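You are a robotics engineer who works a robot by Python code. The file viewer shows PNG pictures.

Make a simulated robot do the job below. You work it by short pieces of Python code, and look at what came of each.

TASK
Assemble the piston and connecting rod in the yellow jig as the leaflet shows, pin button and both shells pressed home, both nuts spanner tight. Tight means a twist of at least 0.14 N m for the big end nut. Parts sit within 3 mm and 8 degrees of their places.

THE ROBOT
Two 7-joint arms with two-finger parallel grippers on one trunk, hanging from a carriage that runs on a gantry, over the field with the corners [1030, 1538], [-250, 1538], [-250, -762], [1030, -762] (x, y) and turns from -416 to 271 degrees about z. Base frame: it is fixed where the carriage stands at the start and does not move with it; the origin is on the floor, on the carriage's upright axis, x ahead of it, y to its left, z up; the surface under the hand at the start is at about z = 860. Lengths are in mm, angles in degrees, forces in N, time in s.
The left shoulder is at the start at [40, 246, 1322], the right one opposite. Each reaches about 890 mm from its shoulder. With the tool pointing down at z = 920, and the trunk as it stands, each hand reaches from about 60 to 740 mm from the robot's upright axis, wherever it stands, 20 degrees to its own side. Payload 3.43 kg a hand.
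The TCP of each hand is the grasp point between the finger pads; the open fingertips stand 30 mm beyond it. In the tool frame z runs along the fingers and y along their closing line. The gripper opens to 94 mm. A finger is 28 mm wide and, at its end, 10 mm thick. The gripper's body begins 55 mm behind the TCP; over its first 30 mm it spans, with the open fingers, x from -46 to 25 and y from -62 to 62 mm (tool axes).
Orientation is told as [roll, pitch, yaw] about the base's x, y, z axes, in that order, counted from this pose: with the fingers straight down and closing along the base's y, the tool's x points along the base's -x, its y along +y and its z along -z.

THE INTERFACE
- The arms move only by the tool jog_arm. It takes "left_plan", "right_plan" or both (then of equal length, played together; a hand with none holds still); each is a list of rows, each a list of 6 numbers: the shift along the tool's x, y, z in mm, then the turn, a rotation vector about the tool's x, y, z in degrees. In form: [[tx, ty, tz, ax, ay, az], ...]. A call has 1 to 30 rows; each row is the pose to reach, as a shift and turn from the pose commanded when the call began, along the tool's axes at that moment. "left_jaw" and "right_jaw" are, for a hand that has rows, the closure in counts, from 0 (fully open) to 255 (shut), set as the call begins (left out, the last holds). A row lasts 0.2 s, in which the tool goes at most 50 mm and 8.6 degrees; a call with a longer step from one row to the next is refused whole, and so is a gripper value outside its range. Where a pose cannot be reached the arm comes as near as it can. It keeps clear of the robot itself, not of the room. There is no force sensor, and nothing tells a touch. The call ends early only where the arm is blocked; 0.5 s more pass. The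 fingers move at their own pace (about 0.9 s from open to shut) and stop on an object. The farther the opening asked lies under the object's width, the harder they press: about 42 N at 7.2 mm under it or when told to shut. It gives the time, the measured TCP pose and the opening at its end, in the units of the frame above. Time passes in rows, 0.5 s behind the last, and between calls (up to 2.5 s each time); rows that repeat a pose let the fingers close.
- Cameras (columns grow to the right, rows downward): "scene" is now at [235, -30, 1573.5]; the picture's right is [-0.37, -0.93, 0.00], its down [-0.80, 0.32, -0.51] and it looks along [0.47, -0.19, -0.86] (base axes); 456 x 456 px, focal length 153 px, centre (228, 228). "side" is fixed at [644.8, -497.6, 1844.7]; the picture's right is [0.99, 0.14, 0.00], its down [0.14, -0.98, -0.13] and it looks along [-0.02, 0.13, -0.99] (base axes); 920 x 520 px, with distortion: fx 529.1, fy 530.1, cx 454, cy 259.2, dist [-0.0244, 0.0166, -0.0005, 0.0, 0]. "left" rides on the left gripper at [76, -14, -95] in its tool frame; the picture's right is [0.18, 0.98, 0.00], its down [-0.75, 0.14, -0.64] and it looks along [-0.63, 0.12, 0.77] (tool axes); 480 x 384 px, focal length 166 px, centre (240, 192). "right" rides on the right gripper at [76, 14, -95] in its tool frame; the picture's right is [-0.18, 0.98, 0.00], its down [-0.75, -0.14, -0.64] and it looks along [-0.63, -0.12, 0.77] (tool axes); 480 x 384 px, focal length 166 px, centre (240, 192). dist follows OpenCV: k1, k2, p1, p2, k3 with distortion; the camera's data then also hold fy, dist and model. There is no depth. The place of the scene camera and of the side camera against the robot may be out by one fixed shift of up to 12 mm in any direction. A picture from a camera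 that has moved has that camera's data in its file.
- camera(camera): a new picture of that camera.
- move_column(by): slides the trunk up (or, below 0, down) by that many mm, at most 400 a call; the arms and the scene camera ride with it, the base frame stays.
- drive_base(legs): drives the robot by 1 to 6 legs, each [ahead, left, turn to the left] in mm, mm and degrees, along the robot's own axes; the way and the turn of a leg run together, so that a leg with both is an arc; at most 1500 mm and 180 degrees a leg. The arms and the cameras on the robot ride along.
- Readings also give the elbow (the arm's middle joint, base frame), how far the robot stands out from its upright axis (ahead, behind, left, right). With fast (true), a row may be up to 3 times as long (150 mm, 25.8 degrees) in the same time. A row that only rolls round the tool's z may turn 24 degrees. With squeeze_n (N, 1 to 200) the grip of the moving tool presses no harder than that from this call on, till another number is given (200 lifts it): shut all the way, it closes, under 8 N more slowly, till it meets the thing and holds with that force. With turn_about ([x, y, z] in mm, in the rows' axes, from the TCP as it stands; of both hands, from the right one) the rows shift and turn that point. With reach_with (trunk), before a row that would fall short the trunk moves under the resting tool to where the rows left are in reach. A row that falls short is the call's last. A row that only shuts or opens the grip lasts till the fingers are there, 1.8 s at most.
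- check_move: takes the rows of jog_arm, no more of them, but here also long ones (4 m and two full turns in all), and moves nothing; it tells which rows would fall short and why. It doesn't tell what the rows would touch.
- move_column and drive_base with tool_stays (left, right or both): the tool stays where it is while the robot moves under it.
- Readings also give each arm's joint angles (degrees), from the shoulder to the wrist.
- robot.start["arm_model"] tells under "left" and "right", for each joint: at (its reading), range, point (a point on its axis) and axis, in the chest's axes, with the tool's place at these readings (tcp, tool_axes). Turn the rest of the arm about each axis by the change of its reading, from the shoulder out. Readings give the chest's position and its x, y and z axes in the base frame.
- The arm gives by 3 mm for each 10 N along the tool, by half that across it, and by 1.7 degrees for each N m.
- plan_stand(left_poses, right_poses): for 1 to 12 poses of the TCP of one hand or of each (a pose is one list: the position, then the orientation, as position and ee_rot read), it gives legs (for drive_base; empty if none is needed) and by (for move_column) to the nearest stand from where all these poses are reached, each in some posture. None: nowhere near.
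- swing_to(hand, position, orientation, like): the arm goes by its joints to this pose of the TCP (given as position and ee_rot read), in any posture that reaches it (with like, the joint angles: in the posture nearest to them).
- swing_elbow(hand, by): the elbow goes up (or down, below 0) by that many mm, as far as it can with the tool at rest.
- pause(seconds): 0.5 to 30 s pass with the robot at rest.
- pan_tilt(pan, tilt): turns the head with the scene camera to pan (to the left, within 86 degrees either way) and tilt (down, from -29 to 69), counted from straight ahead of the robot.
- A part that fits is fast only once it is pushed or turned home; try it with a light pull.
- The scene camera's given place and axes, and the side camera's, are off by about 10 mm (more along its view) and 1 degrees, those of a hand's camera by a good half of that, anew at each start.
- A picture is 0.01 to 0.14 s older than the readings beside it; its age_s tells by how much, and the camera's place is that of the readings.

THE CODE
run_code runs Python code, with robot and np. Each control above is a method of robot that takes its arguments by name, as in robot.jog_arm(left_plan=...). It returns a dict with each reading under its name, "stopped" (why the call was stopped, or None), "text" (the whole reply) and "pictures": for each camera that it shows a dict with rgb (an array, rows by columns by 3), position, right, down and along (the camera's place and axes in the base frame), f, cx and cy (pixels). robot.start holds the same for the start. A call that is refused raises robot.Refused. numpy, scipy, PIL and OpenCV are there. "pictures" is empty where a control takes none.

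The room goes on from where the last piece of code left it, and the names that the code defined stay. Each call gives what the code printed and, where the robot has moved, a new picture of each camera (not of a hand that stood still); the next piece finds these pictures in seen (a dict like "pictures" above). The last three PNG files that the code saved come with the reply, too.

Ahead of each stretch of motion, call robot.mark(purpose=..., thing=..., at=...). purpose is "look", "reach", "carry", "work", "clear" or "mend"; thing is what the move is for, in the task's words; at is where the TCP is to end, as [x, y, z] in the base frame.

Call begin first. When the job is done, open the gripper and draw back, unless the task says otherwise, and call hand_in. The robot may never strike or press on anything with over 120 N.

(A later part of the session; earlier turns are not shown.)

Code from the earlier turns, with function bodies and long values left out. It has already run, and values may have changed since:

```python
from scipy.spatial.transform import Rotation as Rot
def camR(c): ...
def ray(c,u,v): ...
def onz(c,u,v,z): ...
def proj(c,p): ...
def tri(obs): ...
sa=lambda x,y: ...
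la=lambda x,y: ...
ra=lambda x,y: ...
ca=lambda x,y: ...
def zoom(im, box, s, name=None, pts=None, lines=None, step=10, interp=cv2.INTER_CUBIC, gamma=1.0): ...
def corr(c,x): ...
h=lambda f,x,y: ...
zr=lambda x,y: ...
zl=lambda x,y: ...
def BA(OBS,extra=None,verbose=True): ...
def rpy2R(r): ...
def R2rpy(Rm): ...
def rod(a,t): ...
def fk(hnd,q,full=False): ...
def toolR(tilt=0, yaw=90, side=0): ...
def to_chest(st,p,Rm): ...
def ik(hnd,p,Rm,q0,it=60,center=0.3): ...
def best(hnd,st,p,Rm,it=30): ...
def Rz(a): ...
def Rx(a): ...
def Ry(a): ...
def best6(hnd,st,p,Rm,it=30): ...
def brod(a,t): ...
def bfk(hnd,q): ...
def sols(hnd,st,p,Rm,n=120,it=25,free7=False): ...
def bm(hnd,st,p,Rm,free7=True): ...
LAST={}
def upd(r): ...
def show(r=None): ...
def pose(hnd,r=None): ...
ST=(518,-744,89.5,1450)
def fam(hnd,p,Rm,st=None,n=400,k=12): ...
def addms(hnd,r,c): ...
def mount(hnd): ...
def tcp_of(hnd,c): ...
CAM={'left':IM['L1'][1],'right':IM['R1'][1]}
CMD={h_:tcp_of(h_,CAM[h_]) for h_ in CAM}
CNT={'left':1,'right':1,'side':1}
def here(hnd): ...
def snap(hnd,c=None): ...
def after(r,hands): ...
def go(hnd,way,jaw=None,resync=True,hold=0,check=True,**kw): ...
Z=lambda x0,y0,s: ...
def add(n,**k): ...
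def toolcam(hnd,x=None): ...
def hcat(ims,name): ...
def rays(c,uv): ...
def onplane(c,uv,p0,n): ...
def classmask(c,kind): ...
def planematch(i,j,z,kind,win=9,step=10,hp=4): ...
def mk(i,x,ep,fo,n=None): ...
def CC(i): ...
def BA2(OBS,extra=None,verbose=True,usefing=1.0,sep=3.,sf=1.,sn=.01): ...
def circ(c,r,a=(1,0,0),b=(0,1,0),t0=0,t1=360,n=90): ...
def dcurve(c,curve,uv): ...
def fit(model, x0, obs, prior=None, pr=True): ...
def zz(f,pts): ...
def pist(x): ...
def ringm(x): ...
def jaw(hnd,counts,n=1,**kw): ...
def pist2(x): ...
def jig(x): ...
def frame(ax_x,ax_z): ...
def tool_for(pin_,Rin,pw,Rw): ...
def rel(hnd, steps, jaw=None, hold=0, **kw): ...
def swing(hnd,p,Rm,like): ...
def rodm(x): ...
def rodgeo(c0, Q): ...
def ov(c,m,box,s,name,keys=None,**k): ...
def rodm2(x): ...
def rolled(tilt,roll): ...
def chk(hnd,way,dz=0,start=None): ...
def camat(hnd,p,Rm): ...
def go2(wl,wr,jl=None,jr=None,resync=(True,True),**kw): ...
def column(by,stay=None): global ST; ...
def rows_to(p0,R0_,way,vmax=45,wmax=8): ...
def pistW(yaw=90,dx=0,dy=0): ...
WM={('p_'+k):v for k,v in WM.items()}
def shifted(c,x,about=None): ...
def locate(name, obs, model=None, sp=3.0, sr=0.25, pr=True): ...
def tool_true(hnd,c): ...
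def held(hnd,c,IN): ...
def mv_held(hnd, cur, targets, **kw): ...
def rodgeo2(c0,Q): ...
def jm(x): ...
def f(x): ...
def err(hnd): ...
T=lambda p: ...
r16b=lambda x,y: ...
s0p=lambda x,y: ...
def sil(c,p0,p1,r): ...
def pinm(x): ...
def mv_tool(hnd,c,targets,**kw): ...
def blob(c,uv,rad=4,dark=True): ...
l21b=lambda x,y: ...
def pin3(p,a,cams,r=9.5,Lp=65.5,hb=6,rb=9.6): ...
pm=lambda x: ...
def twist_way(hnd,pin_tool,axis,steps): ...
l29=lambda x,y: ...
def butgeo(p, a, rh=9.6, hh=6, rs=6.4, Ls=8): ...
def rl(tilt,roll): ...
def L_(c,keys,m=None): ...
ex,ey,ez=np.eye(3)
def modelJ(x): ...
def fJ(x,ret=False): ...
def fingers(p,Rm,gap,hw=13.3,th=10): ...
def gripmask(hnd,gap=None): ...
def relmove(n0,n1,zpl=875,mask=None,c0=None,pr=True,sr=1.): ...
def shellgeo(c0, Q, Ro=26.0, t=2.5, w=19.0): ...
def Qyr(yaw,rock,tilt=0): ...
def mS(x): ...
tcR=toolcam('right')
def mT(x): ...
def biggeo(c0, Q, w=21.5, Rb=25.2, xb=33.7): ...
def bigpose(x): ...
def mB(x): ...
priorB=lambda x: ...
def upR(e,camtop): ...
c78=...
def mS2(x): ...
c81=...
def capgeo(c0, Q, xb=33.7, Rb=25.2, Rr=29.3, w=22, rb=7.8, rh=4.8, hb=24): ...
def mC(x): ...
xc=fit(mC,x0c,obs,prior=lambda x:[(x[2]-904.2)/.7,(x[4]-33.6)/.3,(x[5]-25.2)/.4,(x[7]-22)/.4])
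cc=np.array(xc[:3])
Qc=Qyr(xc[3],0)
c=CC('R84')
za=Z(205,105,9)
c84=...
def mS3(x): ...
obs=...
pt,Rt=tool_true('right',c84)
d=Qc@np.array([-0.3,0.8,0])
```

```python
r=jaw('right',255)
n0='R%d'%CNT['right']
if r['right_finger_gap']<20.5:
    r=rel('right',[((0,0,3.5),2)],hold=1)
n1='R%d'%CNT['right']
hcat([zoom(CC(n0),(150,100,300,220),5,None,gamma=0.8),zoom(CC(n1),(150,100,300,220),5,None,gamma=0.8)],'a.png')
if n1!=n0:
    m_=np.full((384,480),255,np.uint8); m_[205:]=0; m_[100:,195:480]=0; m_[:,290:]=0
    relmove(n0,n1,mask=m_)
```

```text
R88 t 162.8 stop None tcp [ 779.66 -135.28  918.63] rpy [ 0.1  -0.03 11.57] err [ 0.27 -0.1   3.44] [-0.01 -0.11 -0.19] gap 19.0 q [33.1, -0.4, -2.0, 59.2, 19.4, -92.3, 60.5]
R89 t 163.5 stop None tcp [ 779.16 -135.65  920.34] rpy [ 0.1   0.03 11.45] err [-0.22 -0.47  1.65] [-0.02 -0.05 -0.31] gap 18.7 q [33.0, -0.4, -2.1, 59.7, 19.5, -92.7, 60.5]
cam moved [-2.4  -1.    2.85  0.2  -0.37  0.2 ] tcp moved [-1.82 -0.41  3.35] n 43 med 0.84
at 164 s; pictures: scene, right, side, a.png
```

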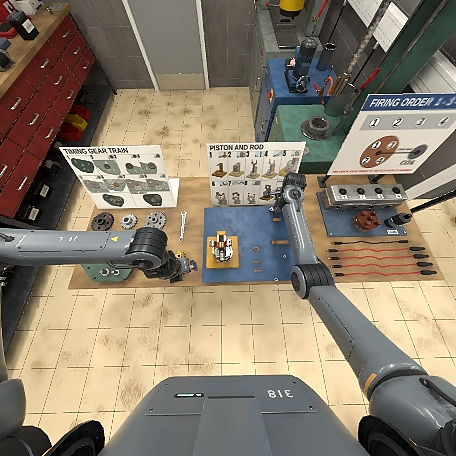

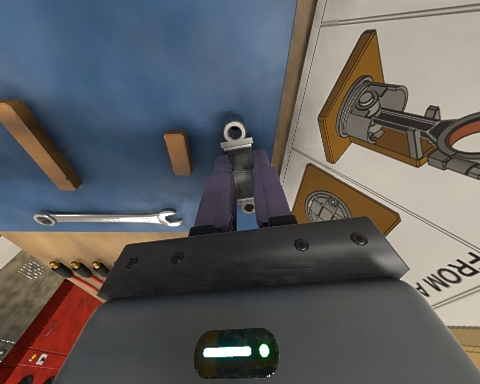

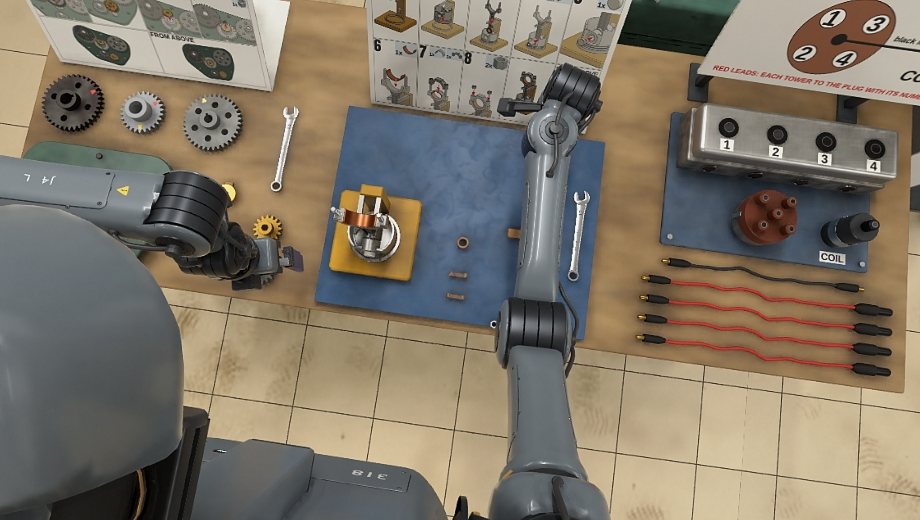

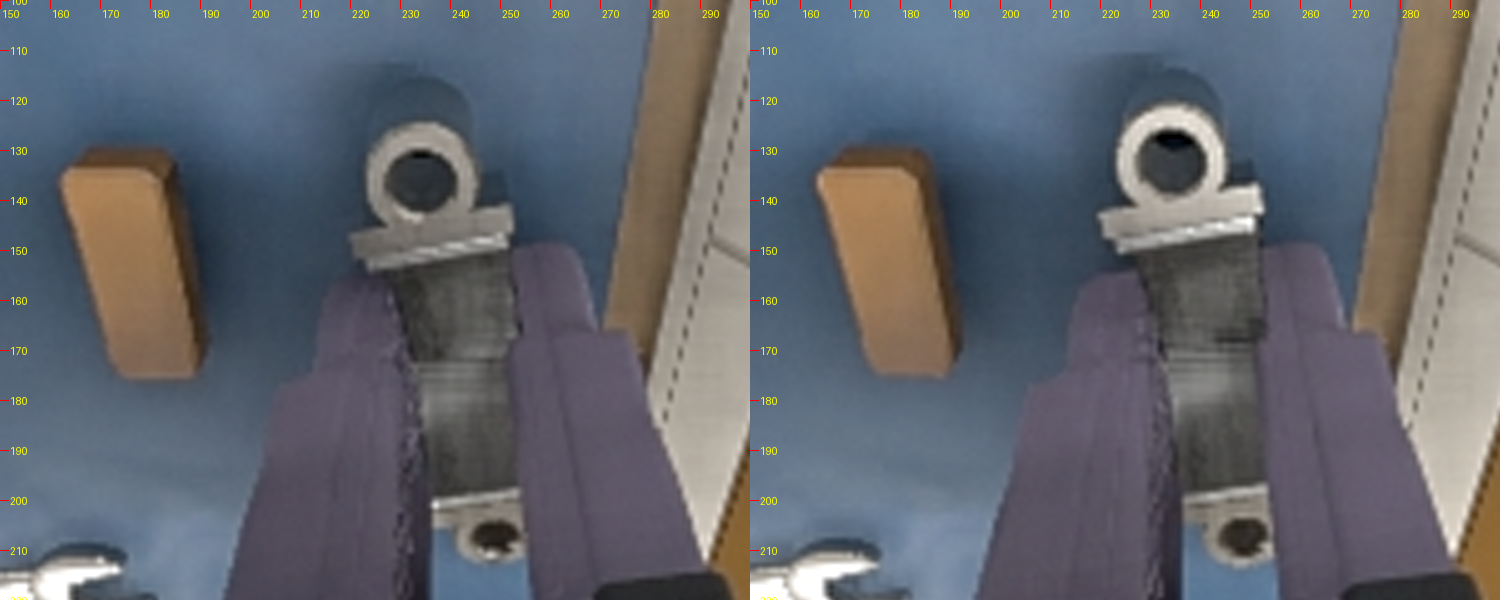

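```python
r=rel('right',[((0,0,-3.7),2)])
robot.mark(purpose='clear',thing='silver shell',at=[780,-137,955])
r=rel('right',[((0,0,0),3)]*3+[((0,0,12),12),((0,-2,40),28)],jaw=150)
zoom(CAM['right'],(205,85,285,195),9,'a.png',gamma=.8)
Rg=toolR(-64,270+11.44); G=np.array([cc[0],cc[1],892.]); pg=G-22*Rg[:,2]
pre=pg-30*Rg[:,2]+[0,0,15]
way=[(np.array([785,-175,985]),toolR(-20,330)),(np.array([790,-200,975]),toolR(-50,295)),(pre,Rg),(pg,Rg)]
print(pg,pre,chk('right',way))
```

```text
R90 t 164.1 stop None tcp [ 779.97 -135.93  917.31] rpy [ 0.03 -0.01 11.54] err [ 0.59 -0.74  2.33] [-0.08 -0.11 -0.22] gap 18.7 q [33.2, -0.4, -2.1, 59.1, 19.4, -92.3, 60.5]
R91 t 166.2 stop None tcp [ 779.94 -137.25  955.89] rpy [ 0.12 -0.02 11.49] err [ 0.55 -0.06  0.9 ] [ 0.01 -0.1  -0.26] gap 38.6 q [32.7, 1.0, -4.5, 66.0, 20.7, -99.0, 60.7]
[ 783.97 -155.95  901.64] [ 789.32 -182.38  929.8 ] (6, "right hand would fall short: row 3, 4, 5, 6 (row 3: the arm would meet the robot's body; short by 2.0 mm and 4.0 degrees; another posture of the arm reaches the last pose; with reach_with the robot looks for a place from which the rows are in reach)")
at 166 s; pictures: scene, right, side, a.png
```

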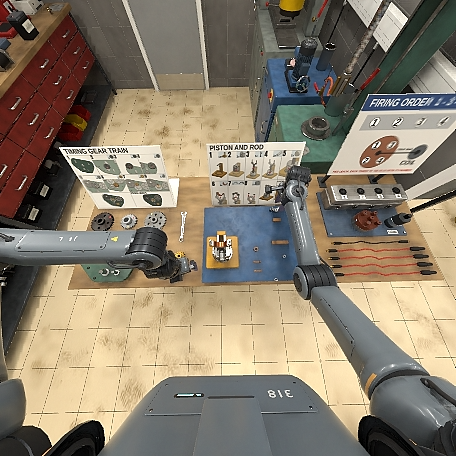

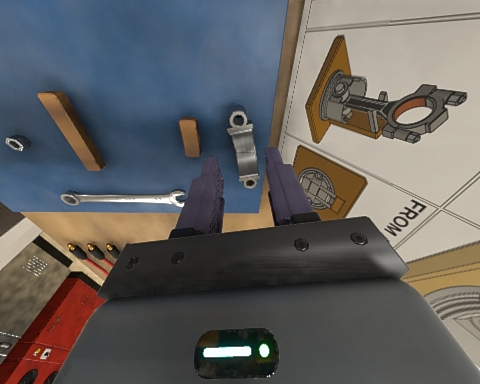

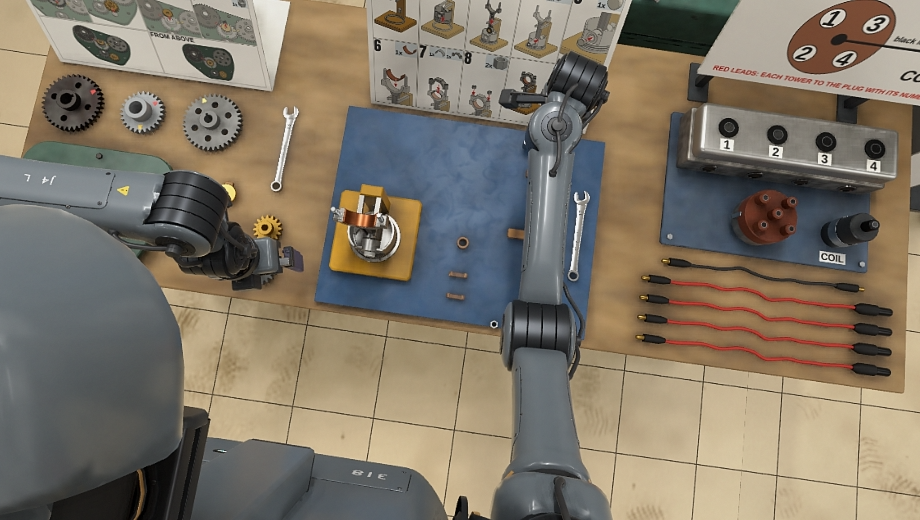

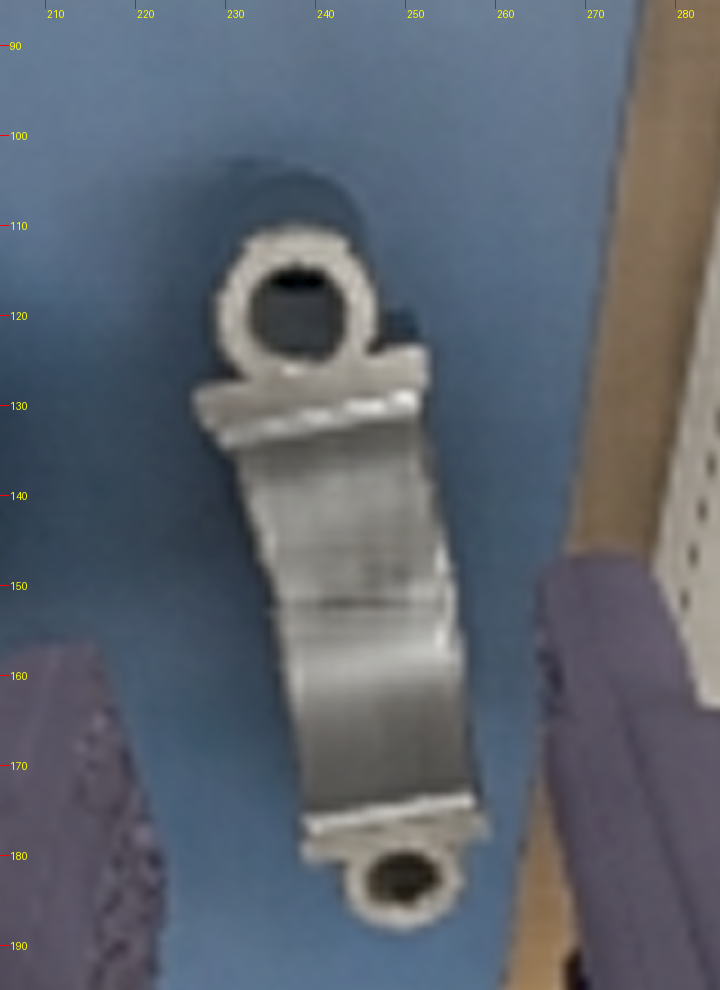

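```python
print(ST); fam('right',pg,Rg,k=16)
Rf=upR(26,False); pf=np.array([495,-355,1056+12.7])-22*Rf[:,2]
print('final'); fam('right',pf+[0,0,7],Rf,k=12); print('hi'); fam('right',pf+[0,0,46],Rf,k=12)
```

```text
(518, -744, 89.5, 1390)
[  74   36 -147   82   39  -36  -77] 0 elbow [ 951 -442 1285]
[  73   37 -145   82   38  -35  -78] 1 elbow [ 955 -446 1282]
[  71   38 -141   82   38  -34  -81] 5 elbow [ 962 -454 1276]
[  69   40 -137   82   37  -33  -84] 9 elbow [ 968 -461 1270]
[  56   46 -115   83   32  -27  -97] 32 elbow [ 990 -504 1235]
[  41   48  -91   83   25  -22 -109] 55 elbow [ 996 -545 1200]
[  31   47  -76   84   21  -20 -117] 55 elbow [ 993 -570 1177]
[  24   45  -64   84   17  -18 -123] 49 elbow [ 985 -591 1158]
[  13   39  -45   84    9  -16 -134] 37 elbow [ 962 -624 1126]
[  10   36  -38   85    6  -16 -139] 32 elbow [ 949 -636 1113]
[   6   32  -30   85    2  -15 -145] 26 elbow [ 929 -649 1098]
[   2   24  -18   85   -5  -15 -155] 17 elbow [ 895 -665 1078]
[   0   11   -1   84  -15  -18 -170] 1 elbow [ 827 -676 1057]
[  1  -3  16  83 -25 -22 174] -1 elbow [ 756 -668 1052]
[  5 -13  30  83 -32 -27 161] 9 elbow [ 702 -649 1060]
[ 78 -23 146  85  -3 -66  36] 0 elbow [ 653 -398 1299]
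final
[  4   4 -81  85  84  22  10] 0 elbow [ 760 -676 1051]
[  4   4 -81  85  84  22  10] 0 elbow [ 760 -676 1051]
[  4   4 -81  85  84  22  10] 0 elbow [ 760 -676 1051]
[  4   4 -81  85  84  22  10] 0 elbow [ 760 -676 1051]
[  3   4 -79  85  82  24   9] 2 elbow [ 759 -685 1050]
[ -2   3 -73  87  75  29   7] 8 elbow [ 755 -708 1050]
[-11   1 -61  90  61  36   0] 23 elbow [ 741 -754 1054]
[-17  -2 -52  93  48  41  -6] 20 elbow [ 725 -786 1062]
[-21  -5 -47  94  39  43 -11] 18 elbow [ 713 -804 1068]
[-26  -9 -39  95  24  46 -19] 13 elbow [ 689 -828 1081]
[-31 -16 -29  96   5  47 -29] 6 elbow [ 655 -848 1101]
[-35 -23 -20  96 -13  47 -39] 0 elbow [ 621 -855 1120]
hi
[  7   7 -84  94  84  19   3] 0 elbow [ 773 -662 1053]
[  7   7 -84  94  84  19   3] 0 elbow [ 773 -663 1053]
[  7   7 -83  94  84  19   3] 0 elbow [ 773 -663 1053]
[  7   7 -83  94  84  19   3] 0 elbow [ 773 -663 1053]
[  4   6 -80  95  80  22   2] 4 elbow [ 771 -679 1051]
[ -2   5 -73  96  73  26  -1] 11 elbow [ 766 -707 1050]
[ -6   4 -68  97  67  29  -3] 17 elbow [ 761 -729 1050]
[-14   1 -58 100  52  35  -9] 23 elbow [ 742 -773 1057]
[-20  -3 -51 101  41  38 -14] 20 elbow [ 724 -803 1066]
[-25  -6 -45 102  30  40 -19] 16 elbow [ 705 -825 1077]
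[-31 -13 -35 103  12  42 -28] 9 elbow [ 669 -853 1098]
[-37 -23 -24 103 -11  42 -39] 0 elbow [ 619 -868 1128]
at 166 s; pictures: none, as the robot has not moved
```

```python
TOOLPTS=np.array([[sx*14,sy*67,30] for sx in(1,-1) for sy in(1,-1)]+[[x,sy*62,z] for x in(-46,25) for sy in(1,-1) for z in(-55,-85)]+[[95,14+sy*18,z] for sy in(1,-1) for z in(-80,-120)],float)
def fkw(hnd,q,st=None):
    st=st or ST; t,Rt,pts,axs=bfk(hnd,np.atleast_2d(q)); Rw=Rz(st[2]); o=np.array([st[0],st[1],st[3]])
    return t@Rw.T+o,Rw@Rt,pts@Rw.T+o
def leafdist(P): return ((-97+(P[...,2]-869)*152/256)-P[...,1])*np.cos(np.arctan(152/256))
q0=np.array(LAST['right_joint angles'])
pre=pg-45*Rg[:,2]+[0,0,35]
qq,mg,_=sols('right',ST,pre,Rg,n=300)
for tgt in (-45,-64,-85):
    q1=qq[np.argmin(abs(qq[:,2]-tgt))]; print(q1.round())
    t,Rt,pts=fkw('right',np.linspace(q0,q1,11))
    for i in range(11):
        P=t[i]+TOOLPTS@Rt[i].T; print('  ',t[i].round(),'minz',P[:,2].min().round(),'leaf',leafdist(P).min().round())
```

```text
[   9.   50.  -46.  101.   11.  -24. -130.]
   [ 779. -139.  956.] minz 925.0 leaf 6.0
   [ 820. -124.  957.] minz 922.0 leaf -2.0
   [ 853. -112.  964.] minz 926.0 leaf -1.0
   [ 875. -103.  972.] minz 922.0 leaf 5.0
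   [887. -97. 981.] minz 918.0 leaf 14.0
   [888. -95. 988.] minz 917.0 leaf 25.0
   [879. -99. 991.] minz 918.0 leaf 26.0
   [ 863. -110.  989.] minz 917.0 leaf 34.0
   [ 842. -129.  982.] minz 920.0 leaf 51.0
   [ 817. -158.  970.] minz 925.0 leaf 70.0
   [ 792. -196.  956.] minz 931.0 leaf 87.0
[  21.   55.  -63.  100.   18.  -25. -122.]
   [ 779. -139.  956.] minz 925.0 leaf 6.0
   [ 819. -117.  968.] minz 933.0 leaf -3.0
   [848. -98. 985.] minz 947.0 leaf -3.0
   [ 865.  -84. 1001.] minz 950.0 leaf 1.0
   [ 872.  -75. 1014.] minz 949.0 leaf 9.0
   [ 869.  -72. 1022.] minz 949.0 leaf 18.0
   [ 858.  -78. 1023.] minz 949.0 leaf 28.0
   [ 842.  -92. 1015.] minz 943.0 leaf 36.0
   [ 824. -116. 1000.] minz 939.0 leaf 51.0
   [ 807. -151.  980.] minz 935.0 leaf 67.0
   [ 792. -196.  956.] minz 931.0 leaf 87.0
[  37.   58.  -85.  100.   24.  -27. -114.]
   [ 779. -139.  956.] minz 925.0 leaf 6.0
   [ 812. -106.  983.] minz 947.0 leaf -4.0
   [ 833.  -80. 1012.] minz 975.0 leaf -5.0
   [ 841.  -60. 1038.] minz 986.0 leaf -1.0
   [ 840.  -49. 1056.] minz 990.0 leaf 6.0
   [ 830.  -47. 1064.] minz 990.0 leaf 14.0
   [ 818.  -55. 1060.] minz 986.0 leaf 23.0
   [ 805.  -73. 1045.] minz 973.0 leaf 33.0
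   [ 795. -103. 1020.] minz 959.0 leaf 46.0
   [ 790. -144.  989.] minz 945.0 leaf 64.0
   [ 792. -196.  956.] minz 931.0 leaf 87.0
at 166 s; pictures: none, as the robot has not moved
```

```python
robot.mark(purpose='reach',thing='cap',at=[784,-156,902])
pm=np.array([778,-218,975.]); Rm_=rod(ex,np.radians(14))@toolR(0,22)
r=go('right',[(pm,Rm_,45)],jaw=0,resync=False)
q0=np.array(LAST['right_joint angles'])
q1=qq[np.argmin(abs(qq[:,2]+70))]
t,Rt,pts=fkw('right',np.linspace(q0,q1,21)); P=t[:,None]+np.einsum('nij,kj->nki',Rt,TOOLPTS)
print(q1.round(),P[...,2].min(),leafdist(P).min(),t[:,0].max())
if P[...,2].min()>915 and leafdist(P).min()>25:
    r=swing('right',pre,Rg,q1)
    c=CC('R%d'%CNT['right']); ov(c,mC(xc),(160,100,330,220),6,'a.png',gamma=.8,keys=['holeL','bossL','holeR','bossR','edgeL','edgeR'])
```

```text
R92 t 167.6 stop None tcp [ 777.73 -219.42  977.33] rpy [12.85 -5.43 21.1 ] err [-0.27 -1.42  2.33] [-0.07 -0.28 -0.32] gap 93.8 q [11.1, 2.8, -5.0, 99.6, 20.1, -97.0, 53.0]
[  26.   57.  -71.  100.   20.  -26. -119.] 930.6366157830073 74.44147481795292 791.9895093845292
R93 t 171.6 stop None tcp [ 790.27 -196.78  957.13] rpy [  0.42  63.84 -78.03] err [-1.72 -1.19  0.76] [-0.12 -0.21  0.16] gap 93.8 q [26.2, 56.6, -70.7, 100.5, 20.1, -26.0, -119.5]
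at 172 s; pictures: scene, right, side, a.png
```

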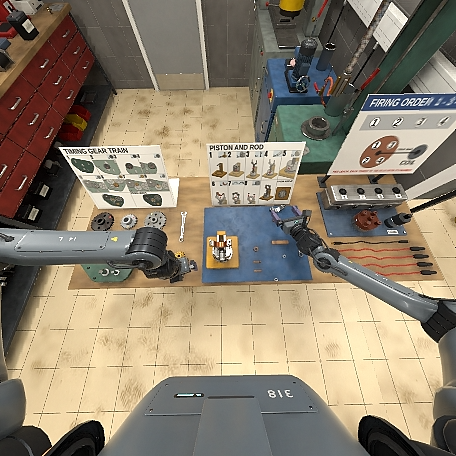

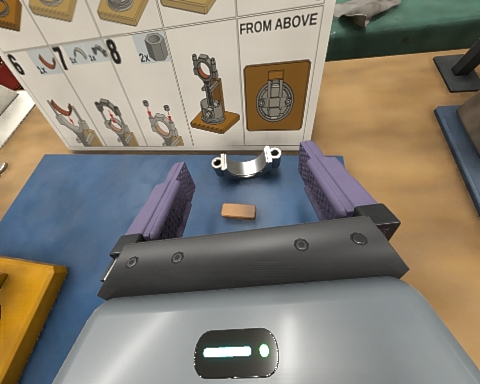

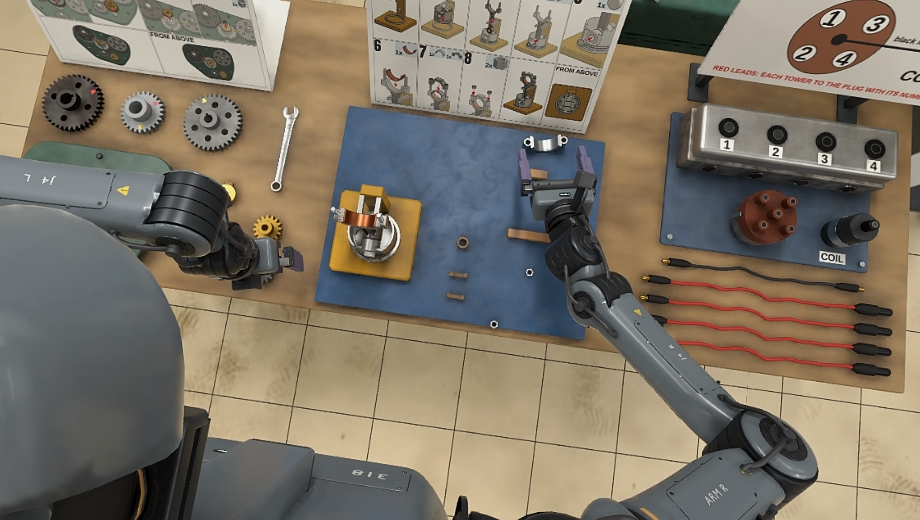

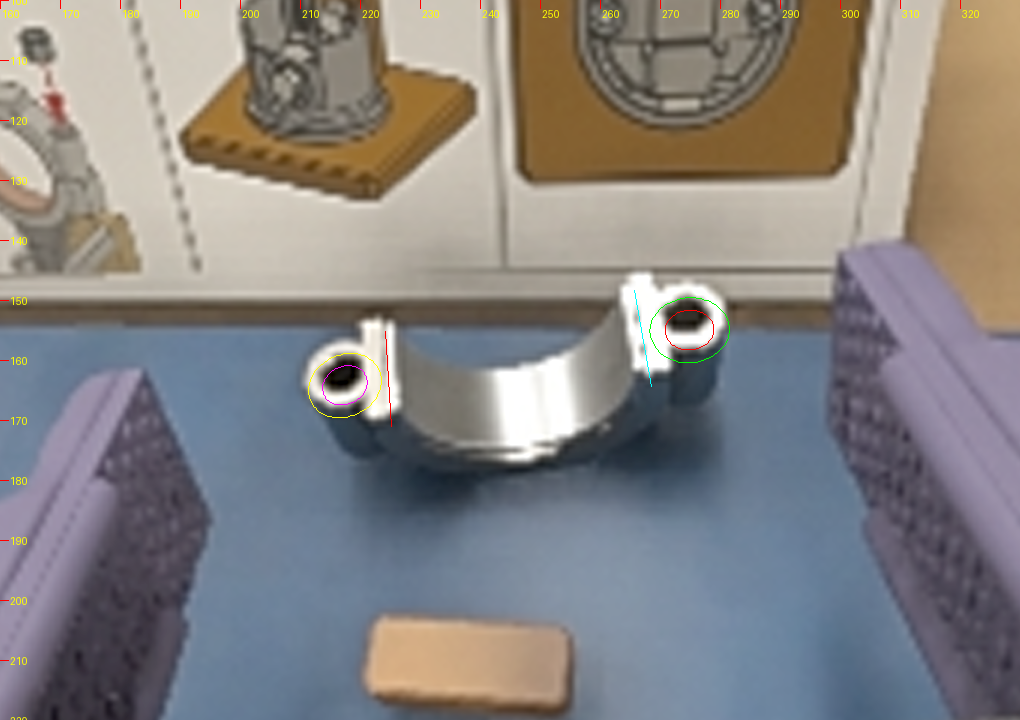

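```python
c=CC('R93')
hcat([zoom(c,(30,140,70,180),10,None,pts=proj(c,np.atleast_2d(WM['matBL']))),zoom(c,(325,140,365,180),10,None,pts=proj(c,np.atleast_2d(WM['matBR']))),zoom(c,(30,245,90,305),7,None)],'a.png')
zoom(c,(205,138,290,185),12,'b.png',gamma=1.3)
hcat([zoom(c81,(165,110,205,170),10,None),zoom(c78,(345,178,390,222),10,None)],'c.png')
```

```text
at 172 s; pictures: a.png, b.png, c.png
```

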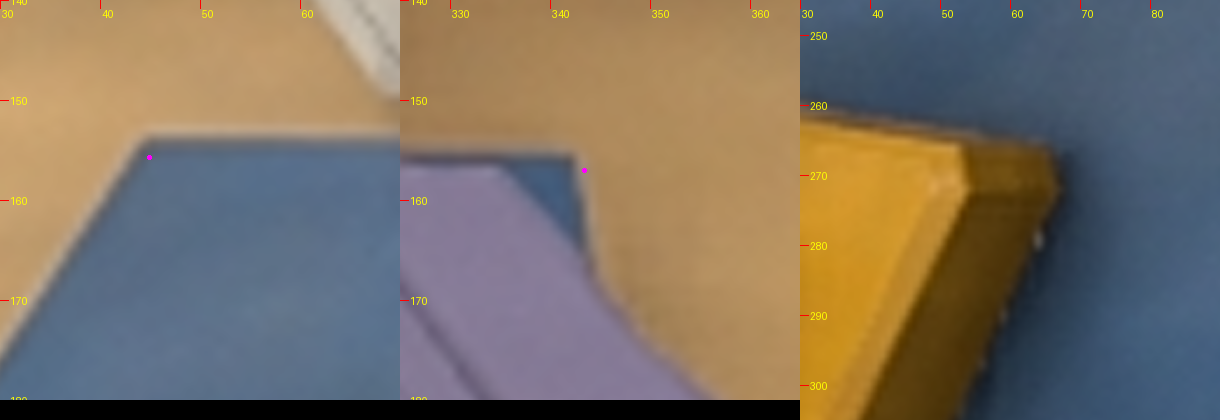

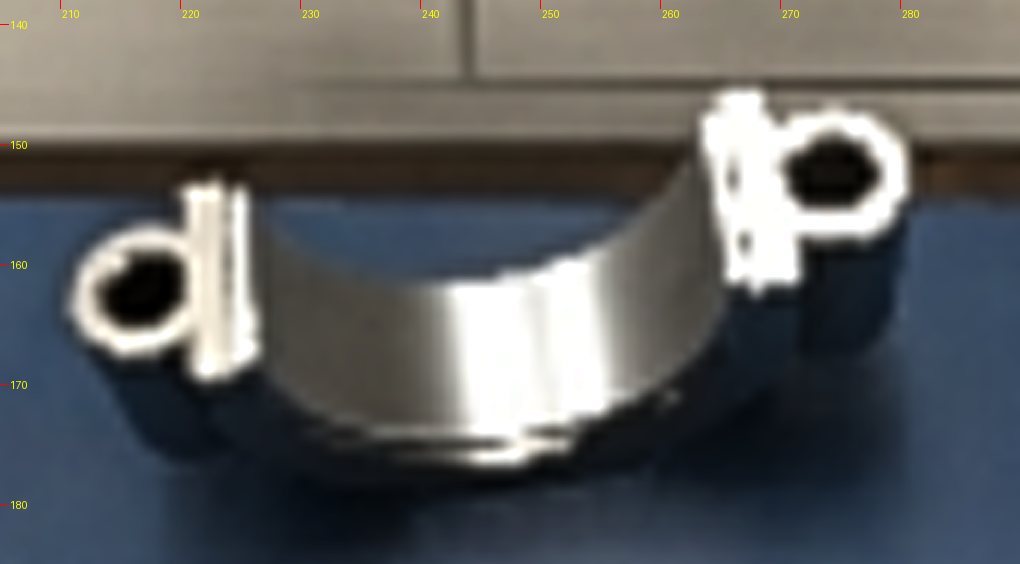

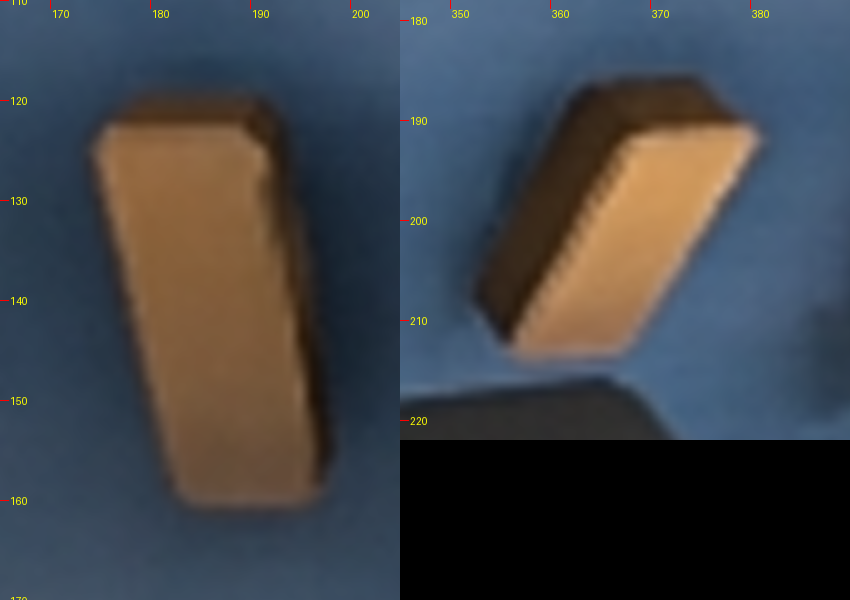

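```python
pA,_=tri([(c81,190.8,122.3),(c78,382,190.3)]); pB,_=tri([(c81,197,160.6),(c78,367.7,213.6)]); pC,_=tri([(c81,182.6,160.6),(c78,355.3,213.6)]); pD,_=tri([(c81,173.7,122.3),(c78,367.5,191.2)])
print(pA,pB,pC,pD)
WM['restC']=(pA+pB+pC+pD)/4
za=Z(160,100,6); zb=Z(205,138,12)
c93=locate('R93',[('matBL',[(44.3,153.7)]),('matBR',[(342.6,155.4)]),('restC',[za(469,663)]),('matB2',zz(zb,[(80,196),(330,196),(980,198)])),('cap_hL',[zb(140,291)]),('cap_hR',[zb(832,172)])],sr=.35)
def mC2(x): return capgeo(np.array(x[:3]),Qyr(x[3],0),*xc[4:])
xc2=fit(mC2,xc[:4],[(c93,'hL',[zb(140,291)]),(c93,'hR',[zb(832,172)])],prior=lambda x:[(x[2]-904.7)/.3])
print(tool_true('right',c93)[0],R2rpy(tool_true('right',c93)[1]))
```

```text
[ 754.48 -184.07  881.93] [ 794.05 -184.33  882.26] [ 794.45 -199.74  881.18] [ 755.07 -199.86  881.17]
R93 shift [ 0.71 -1.18 -0.34 -0.38 -0.1   0.07] sd [0.49 1.37 1.08 0.4  0.1  0.1 ] rms [0.05, 0.31, 0.95, 0.27, 0.23, 0.29]
x [ 780.03 -136.51  904.74   12.2 ] sd [0.34 0.39 0.3  0.59] rms [0.12, 0.11]
[ 791.1  -198.69  956.45] [  0.45  63.45 -77.92]
at 172 s; pictures: none, as the robot has not moved
```

```python
cc=np.array([780.0,-136.5,904.7]); Qc=Qyr(11.9,0)
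Rg=toolR(-64,270+11.9); G=np.array([cc[0],cc[1],892.]); pg=G-22*Rg[:,2]
def flipR(s):
    e=-26+52*np.clip((s-0.15)/0.85,0,1); yaw=11.9*(1-s)
    return rod(ez,np.radians(yaw))@upR(e,True)@rod(ez,np.radians(180*s))
print(np.abs(flipR(0)-Rg).max(),np.abs(flipR(1)-upR(26,False)).max())
Rf=upR(26,False); pf=np.array([494,-355.5,1056+12.7])-22*Rf[:,2]
from scipy.interpolate import CubicSpline
kn=np.array([pg+[0,0,45],[775,-200,1010],[735,-300,1080],[640,-400,1125],[540,-425,1125],pf+[0,-22,56]])
sp=CubicSpline(np.linspace(0,1,len(kn)),kn)
flipway=[(pg+[0,0,20],Rg,20),(pg+[0,0,45],Rg,25)]+[(sp(s_),flipR(s_),50,8.6) for s_ in np.linspace(0,1,25)[1:]]
rows=rows_to(pg,Rg,flipway); print(len(rows))
for w in flipway[::2]:
    P=w[0]+TOOLPTS@w[1].T; print(w[0].round(),'minz',P[:,2].min().round(),'leaf',leafdist(P).min().round(),'cam',(w[0]+w[1]@[85,14,-100]).round(),bm('right',ST,w[0],w[1]))
print(chk('right',[(pg,Rg)]+flipway[1::2]+[(pf+[0,0,46],Rf),(pf+[0,0,5],Rf)]))
```

```text
7.216449660063518e-16 1.2246467991473532e-16
26
[ 784. -156.  922.] minz 896.0 leaf 35.0 cam [ 809. -204. 1042.] (56, -114)
[ 783. -158.  958.] minz 924.0 leaf 56.0 cam [ 818. -206. 1076.] (49, -98)
[ 780. -175.  984.] minz 936.0 leaf 84.0 cam [ 835. -223. 1093.] (42, -85)
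[ 774. -203. 1013.] minz 954.0 leaf 122.0 cam [ 848. -262. 1106.] (34, -73)
[ 763. -242. 1043.] minz 975.0 leaf 166.0 cam [ 850. -313. 1112.] (27, -70)
[ 743. -286. 1072.] minz 1000.0 leaf 215.0 cam [ 838. -368. 1112.] (18, -76)
[ 712. -333. 1097.] minz 1026.0 leaf 264.0 cam [ 808. -422. 1107.] (11, -82)
[ 671. -376. 1116.] minz 1047.0 leaf 307.0 cam [ 763. -469. 1095.] (8, -82)
[ 626. -408. 1127.] minz 1055.0 leaf 338.0 cam [ 707. -499. 1076.] (9, -77)
[ 583. -423. 1129.] minz 1030.0 leaf 353.0 cam [ 647. -509. 1053.] (15, -66)
[ 543. -425. 1126.] minz 1006.0 leaf 357.0 cam [ 588. -503. 1029.] (22, -54)
[ 513. -418. 1120.] minz 987.0 leaf 357.0 cam [ 535. -486. 1009.] (28, -39)
[ 496. -405. 1116.] minz 978.0 leaf 355.0 cam [ 494. -462.  997.] (26, -18)
(16, 'every row is in reach')
at 172 s; pictures: scene, side
```

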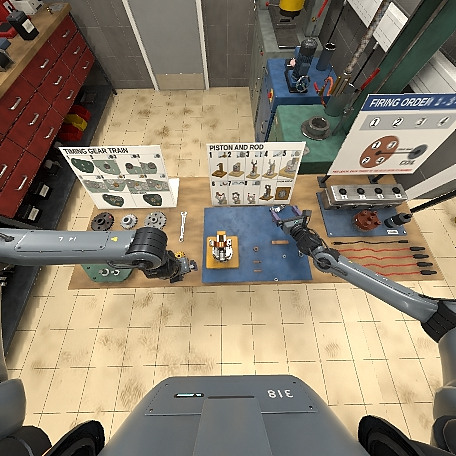

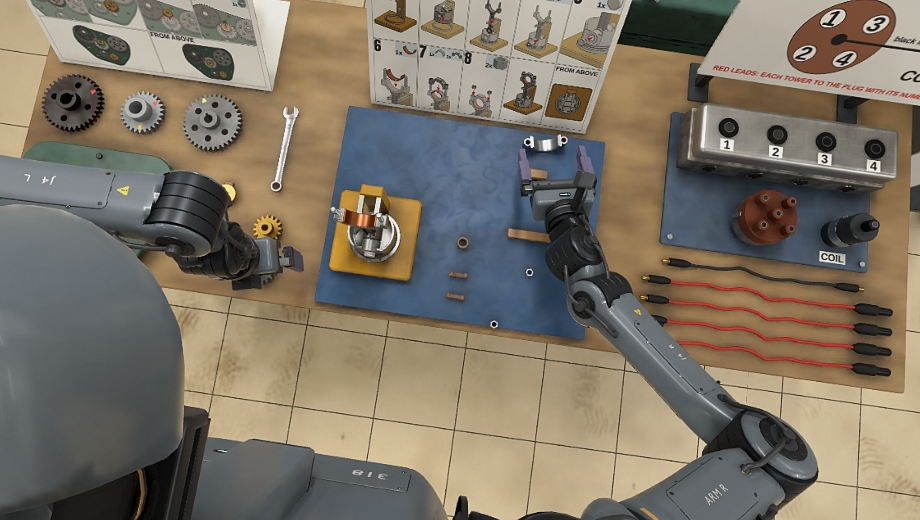

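```python
r=mv_tool('right',c93,[(pg-12*Rg[:,2]+[0,0,12],Rg,25),(pg,Rg,10)])
c=CC('R94')
WM.update({'cap_'+k:v for k,v in mC2([780.0,-136.5,904.7,11.9]).items()})
zoom(c,(160,110,330,230),6,'a.png',gamma=1.0,lines=L_(c,['cap_holeL','cap_holeR','matB2']))
```

```text
R94 t 173.0 stop None tcp [ 783.31 -153.82  902.08] rpy [ -0.53  64.33 -78.86] err [-1.66 -1.08  0.52] [-0.22 -0.02 -0.05] gap 93.8 q [28.1, 46.1, -71.2, 83.3, 19.3, -18.3, -119.1]
at 173 s; pictures: scene, right, side, a.png
```

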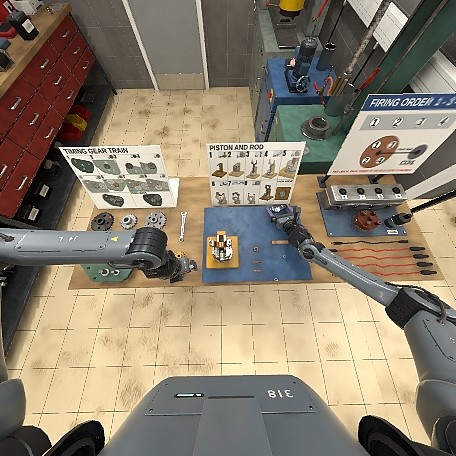

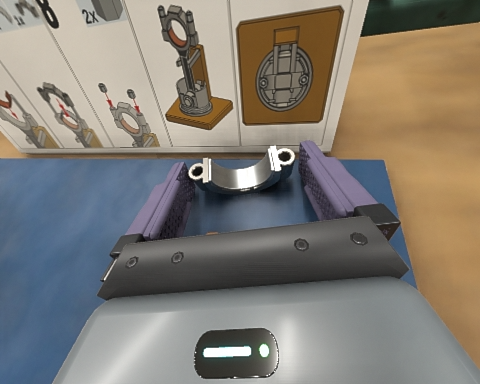

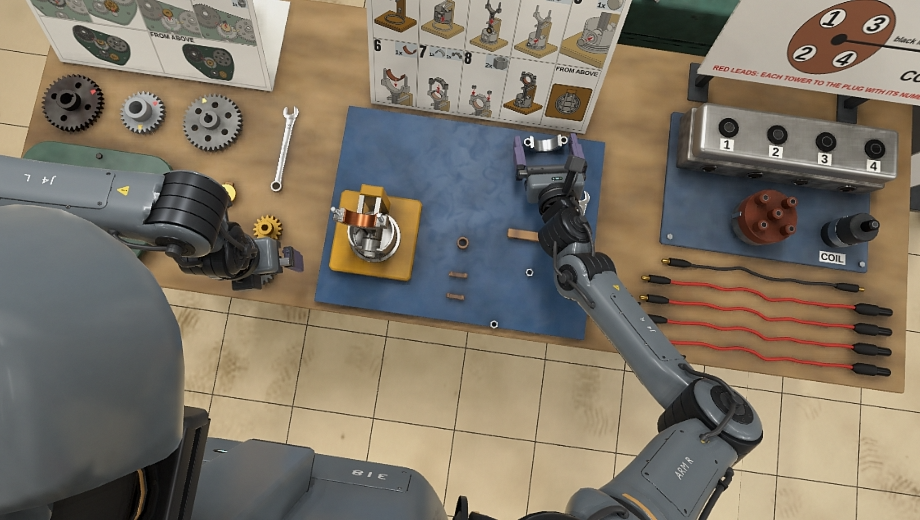

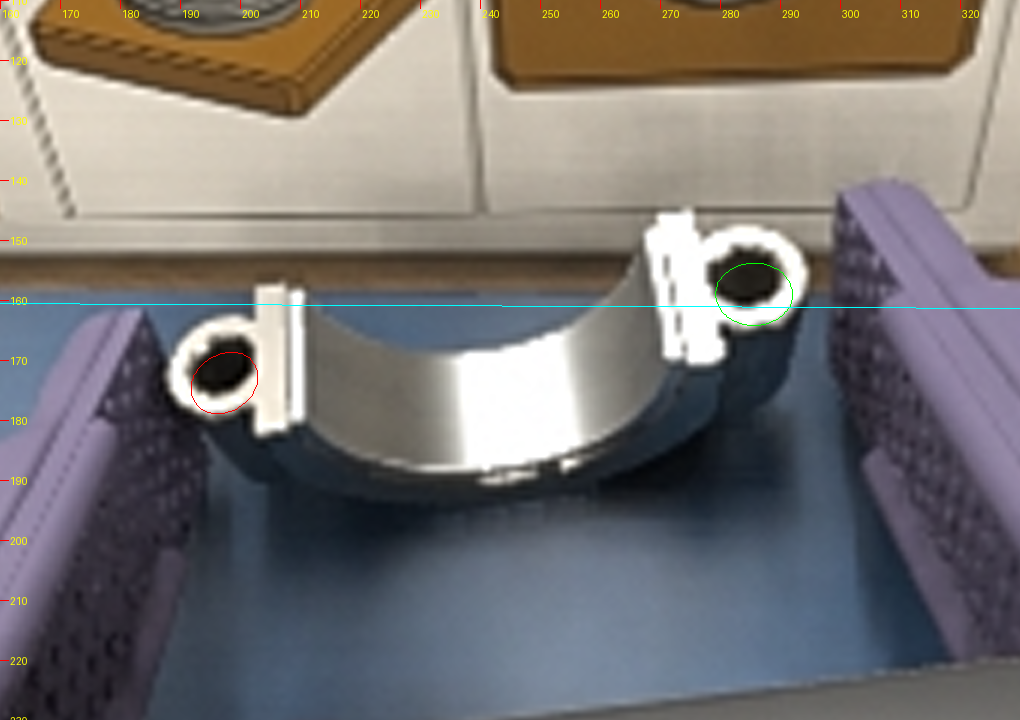

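```python
r=jaw('right',255)
c=CC('R95')
zoom(c,(175,135,305,205),8,'a.png',gamma=1.0)
```

```text
R95 t 174.2 stop None tcp [ 782.41 -151.53  901.43] rpy [ -0.46  64.37 -78.83] err [-2.55  1.22 -0.14] [-0.17 -0.04 -0.09] gap 81.8 q [28.2, 46.0, -71.2, 83.2, 19.4, -18.3, -119.2]
at 174 s; pictures: scene, right, side, a.png
```

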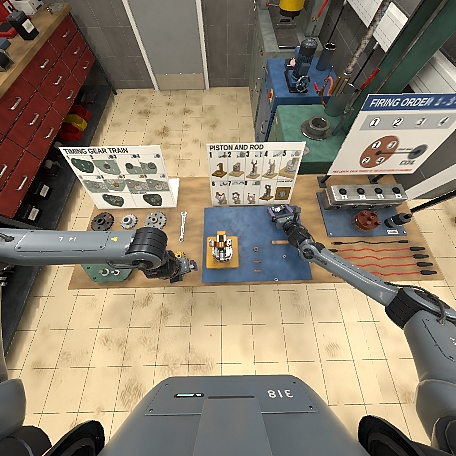

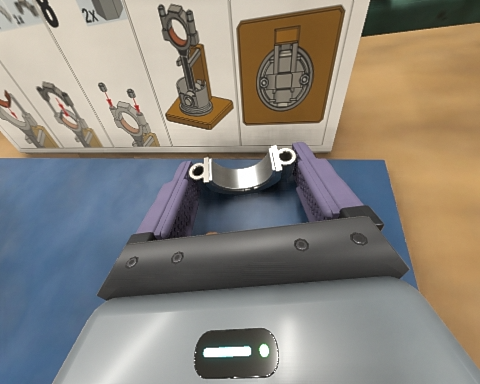

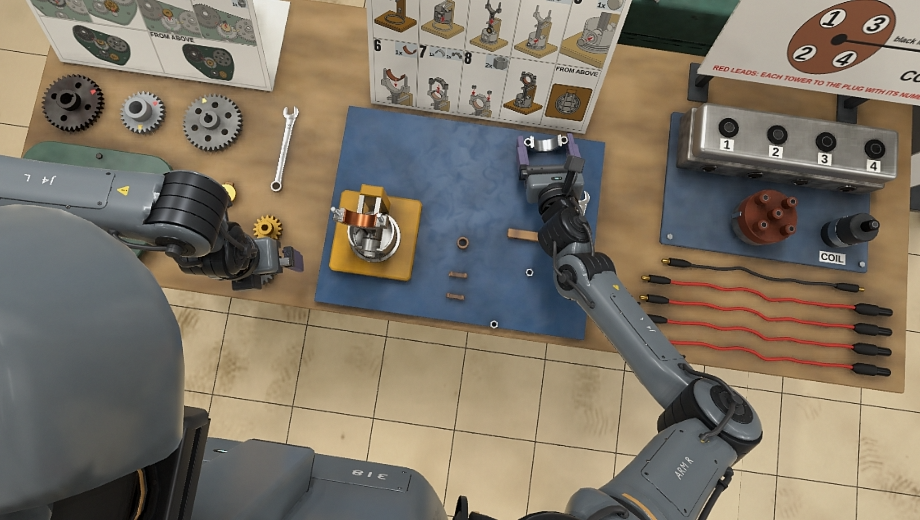

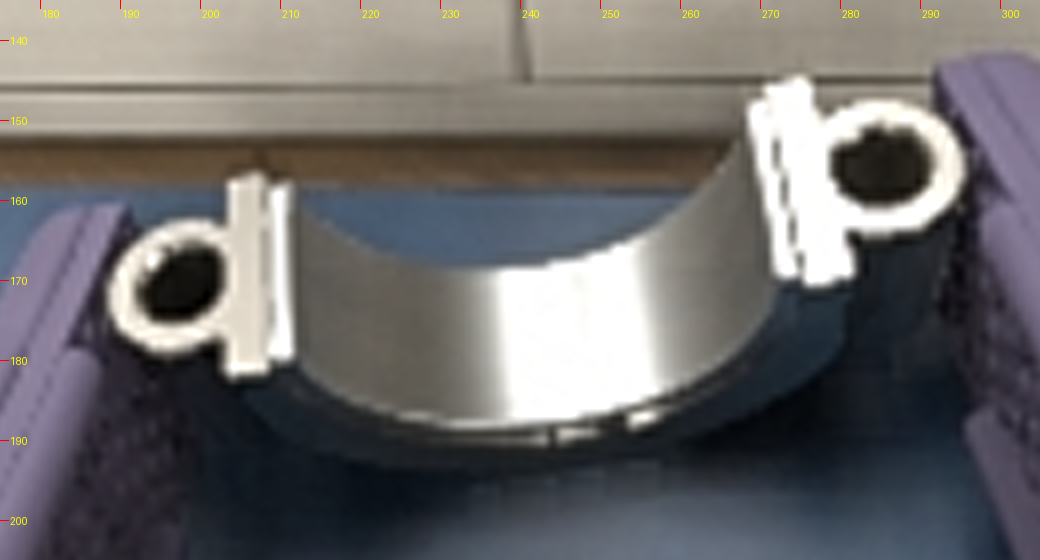

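```python
za=Z(175,135,8)
Qn=Rg.T@Qc; pn=Rg.T@(cc-pg); print(pn)
def mCT(x): return capgeo(np.array(x[:3]),Qn@Rot.from_rotvec(x[3:6],degrees=True).as_matrix(),*xc[4:])
obsCT=[(tcR,'hL',[za(181,284)]),(tcR,'hR',[za(881,167)]),(tcR,'bossL',zz(za,[(108,295),(165,353),(190,220)])),(tcR,'bossR',zz(za,[(965,168),(885,100),(885,235)])),(tcR,'oLB',[za(228,178)]),(tcR,'oLF',[za(224,380)]),(tcR,'oRB',[za(809,76)]),(tcR,'oRF',[za(855,278)]),(tcR,'boreF',zz(za,[(400,430),(520,435),(650,418)]))]
xct=fit(mCT,[*pn,0,0,0],obsCT,prior=lambda x:np.r_[(x[:3]-pn)/1.5,x[3:6]/0.7])
CAP_IN=(xct[:3].copy(),Qn@Rot.from_rotvec(xct[3:6],degrees=True).as_matrix())
ov(tcR|{'rgb':CAM['right']['rgb']},mCT(xct),(175,135,305,205),8,'a.png')
off=CMD['right'][0]-pg
fw=[(w[0]+off*max(0,1-i/8),*w[1:]) for i,w in enumerate(flipway)]
fw[0]=(fw[0][0],CMD['right'][1],20)
robot.mark(purpose='carry',thing='cap',at=[494,-375,1066])
r=go('right',fw,resync=False)
zoom(CAM['right'],(160,60,330,230),6,'b.png',gamma=0.8)
```

```text
[11.41 -0.   16.43]
x [11.3   0.53 16.78  1.11 -0.24  0.19] sd [0.25 0.18 0.39 0.78 0.59 0.39] rms [0.12, 0.23, 0.15, 0.21, 0.17, 0.59, 0.29, 0.39, 0.54]
R96 t 180.1 stop None tcp [ 492.66 -396.77 1117.55] rpy [179.72 -63.95 -89.8 ] err [-1.34  0.51  2.49] [ 0.05  0.12 -0.05] gap 81.8 q [-10.4, 4.1, -67.5, 101.2, 63.1, 31.9, -7.2]
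at 180 s; pictures: scene, right, side, a.png, b.png
```

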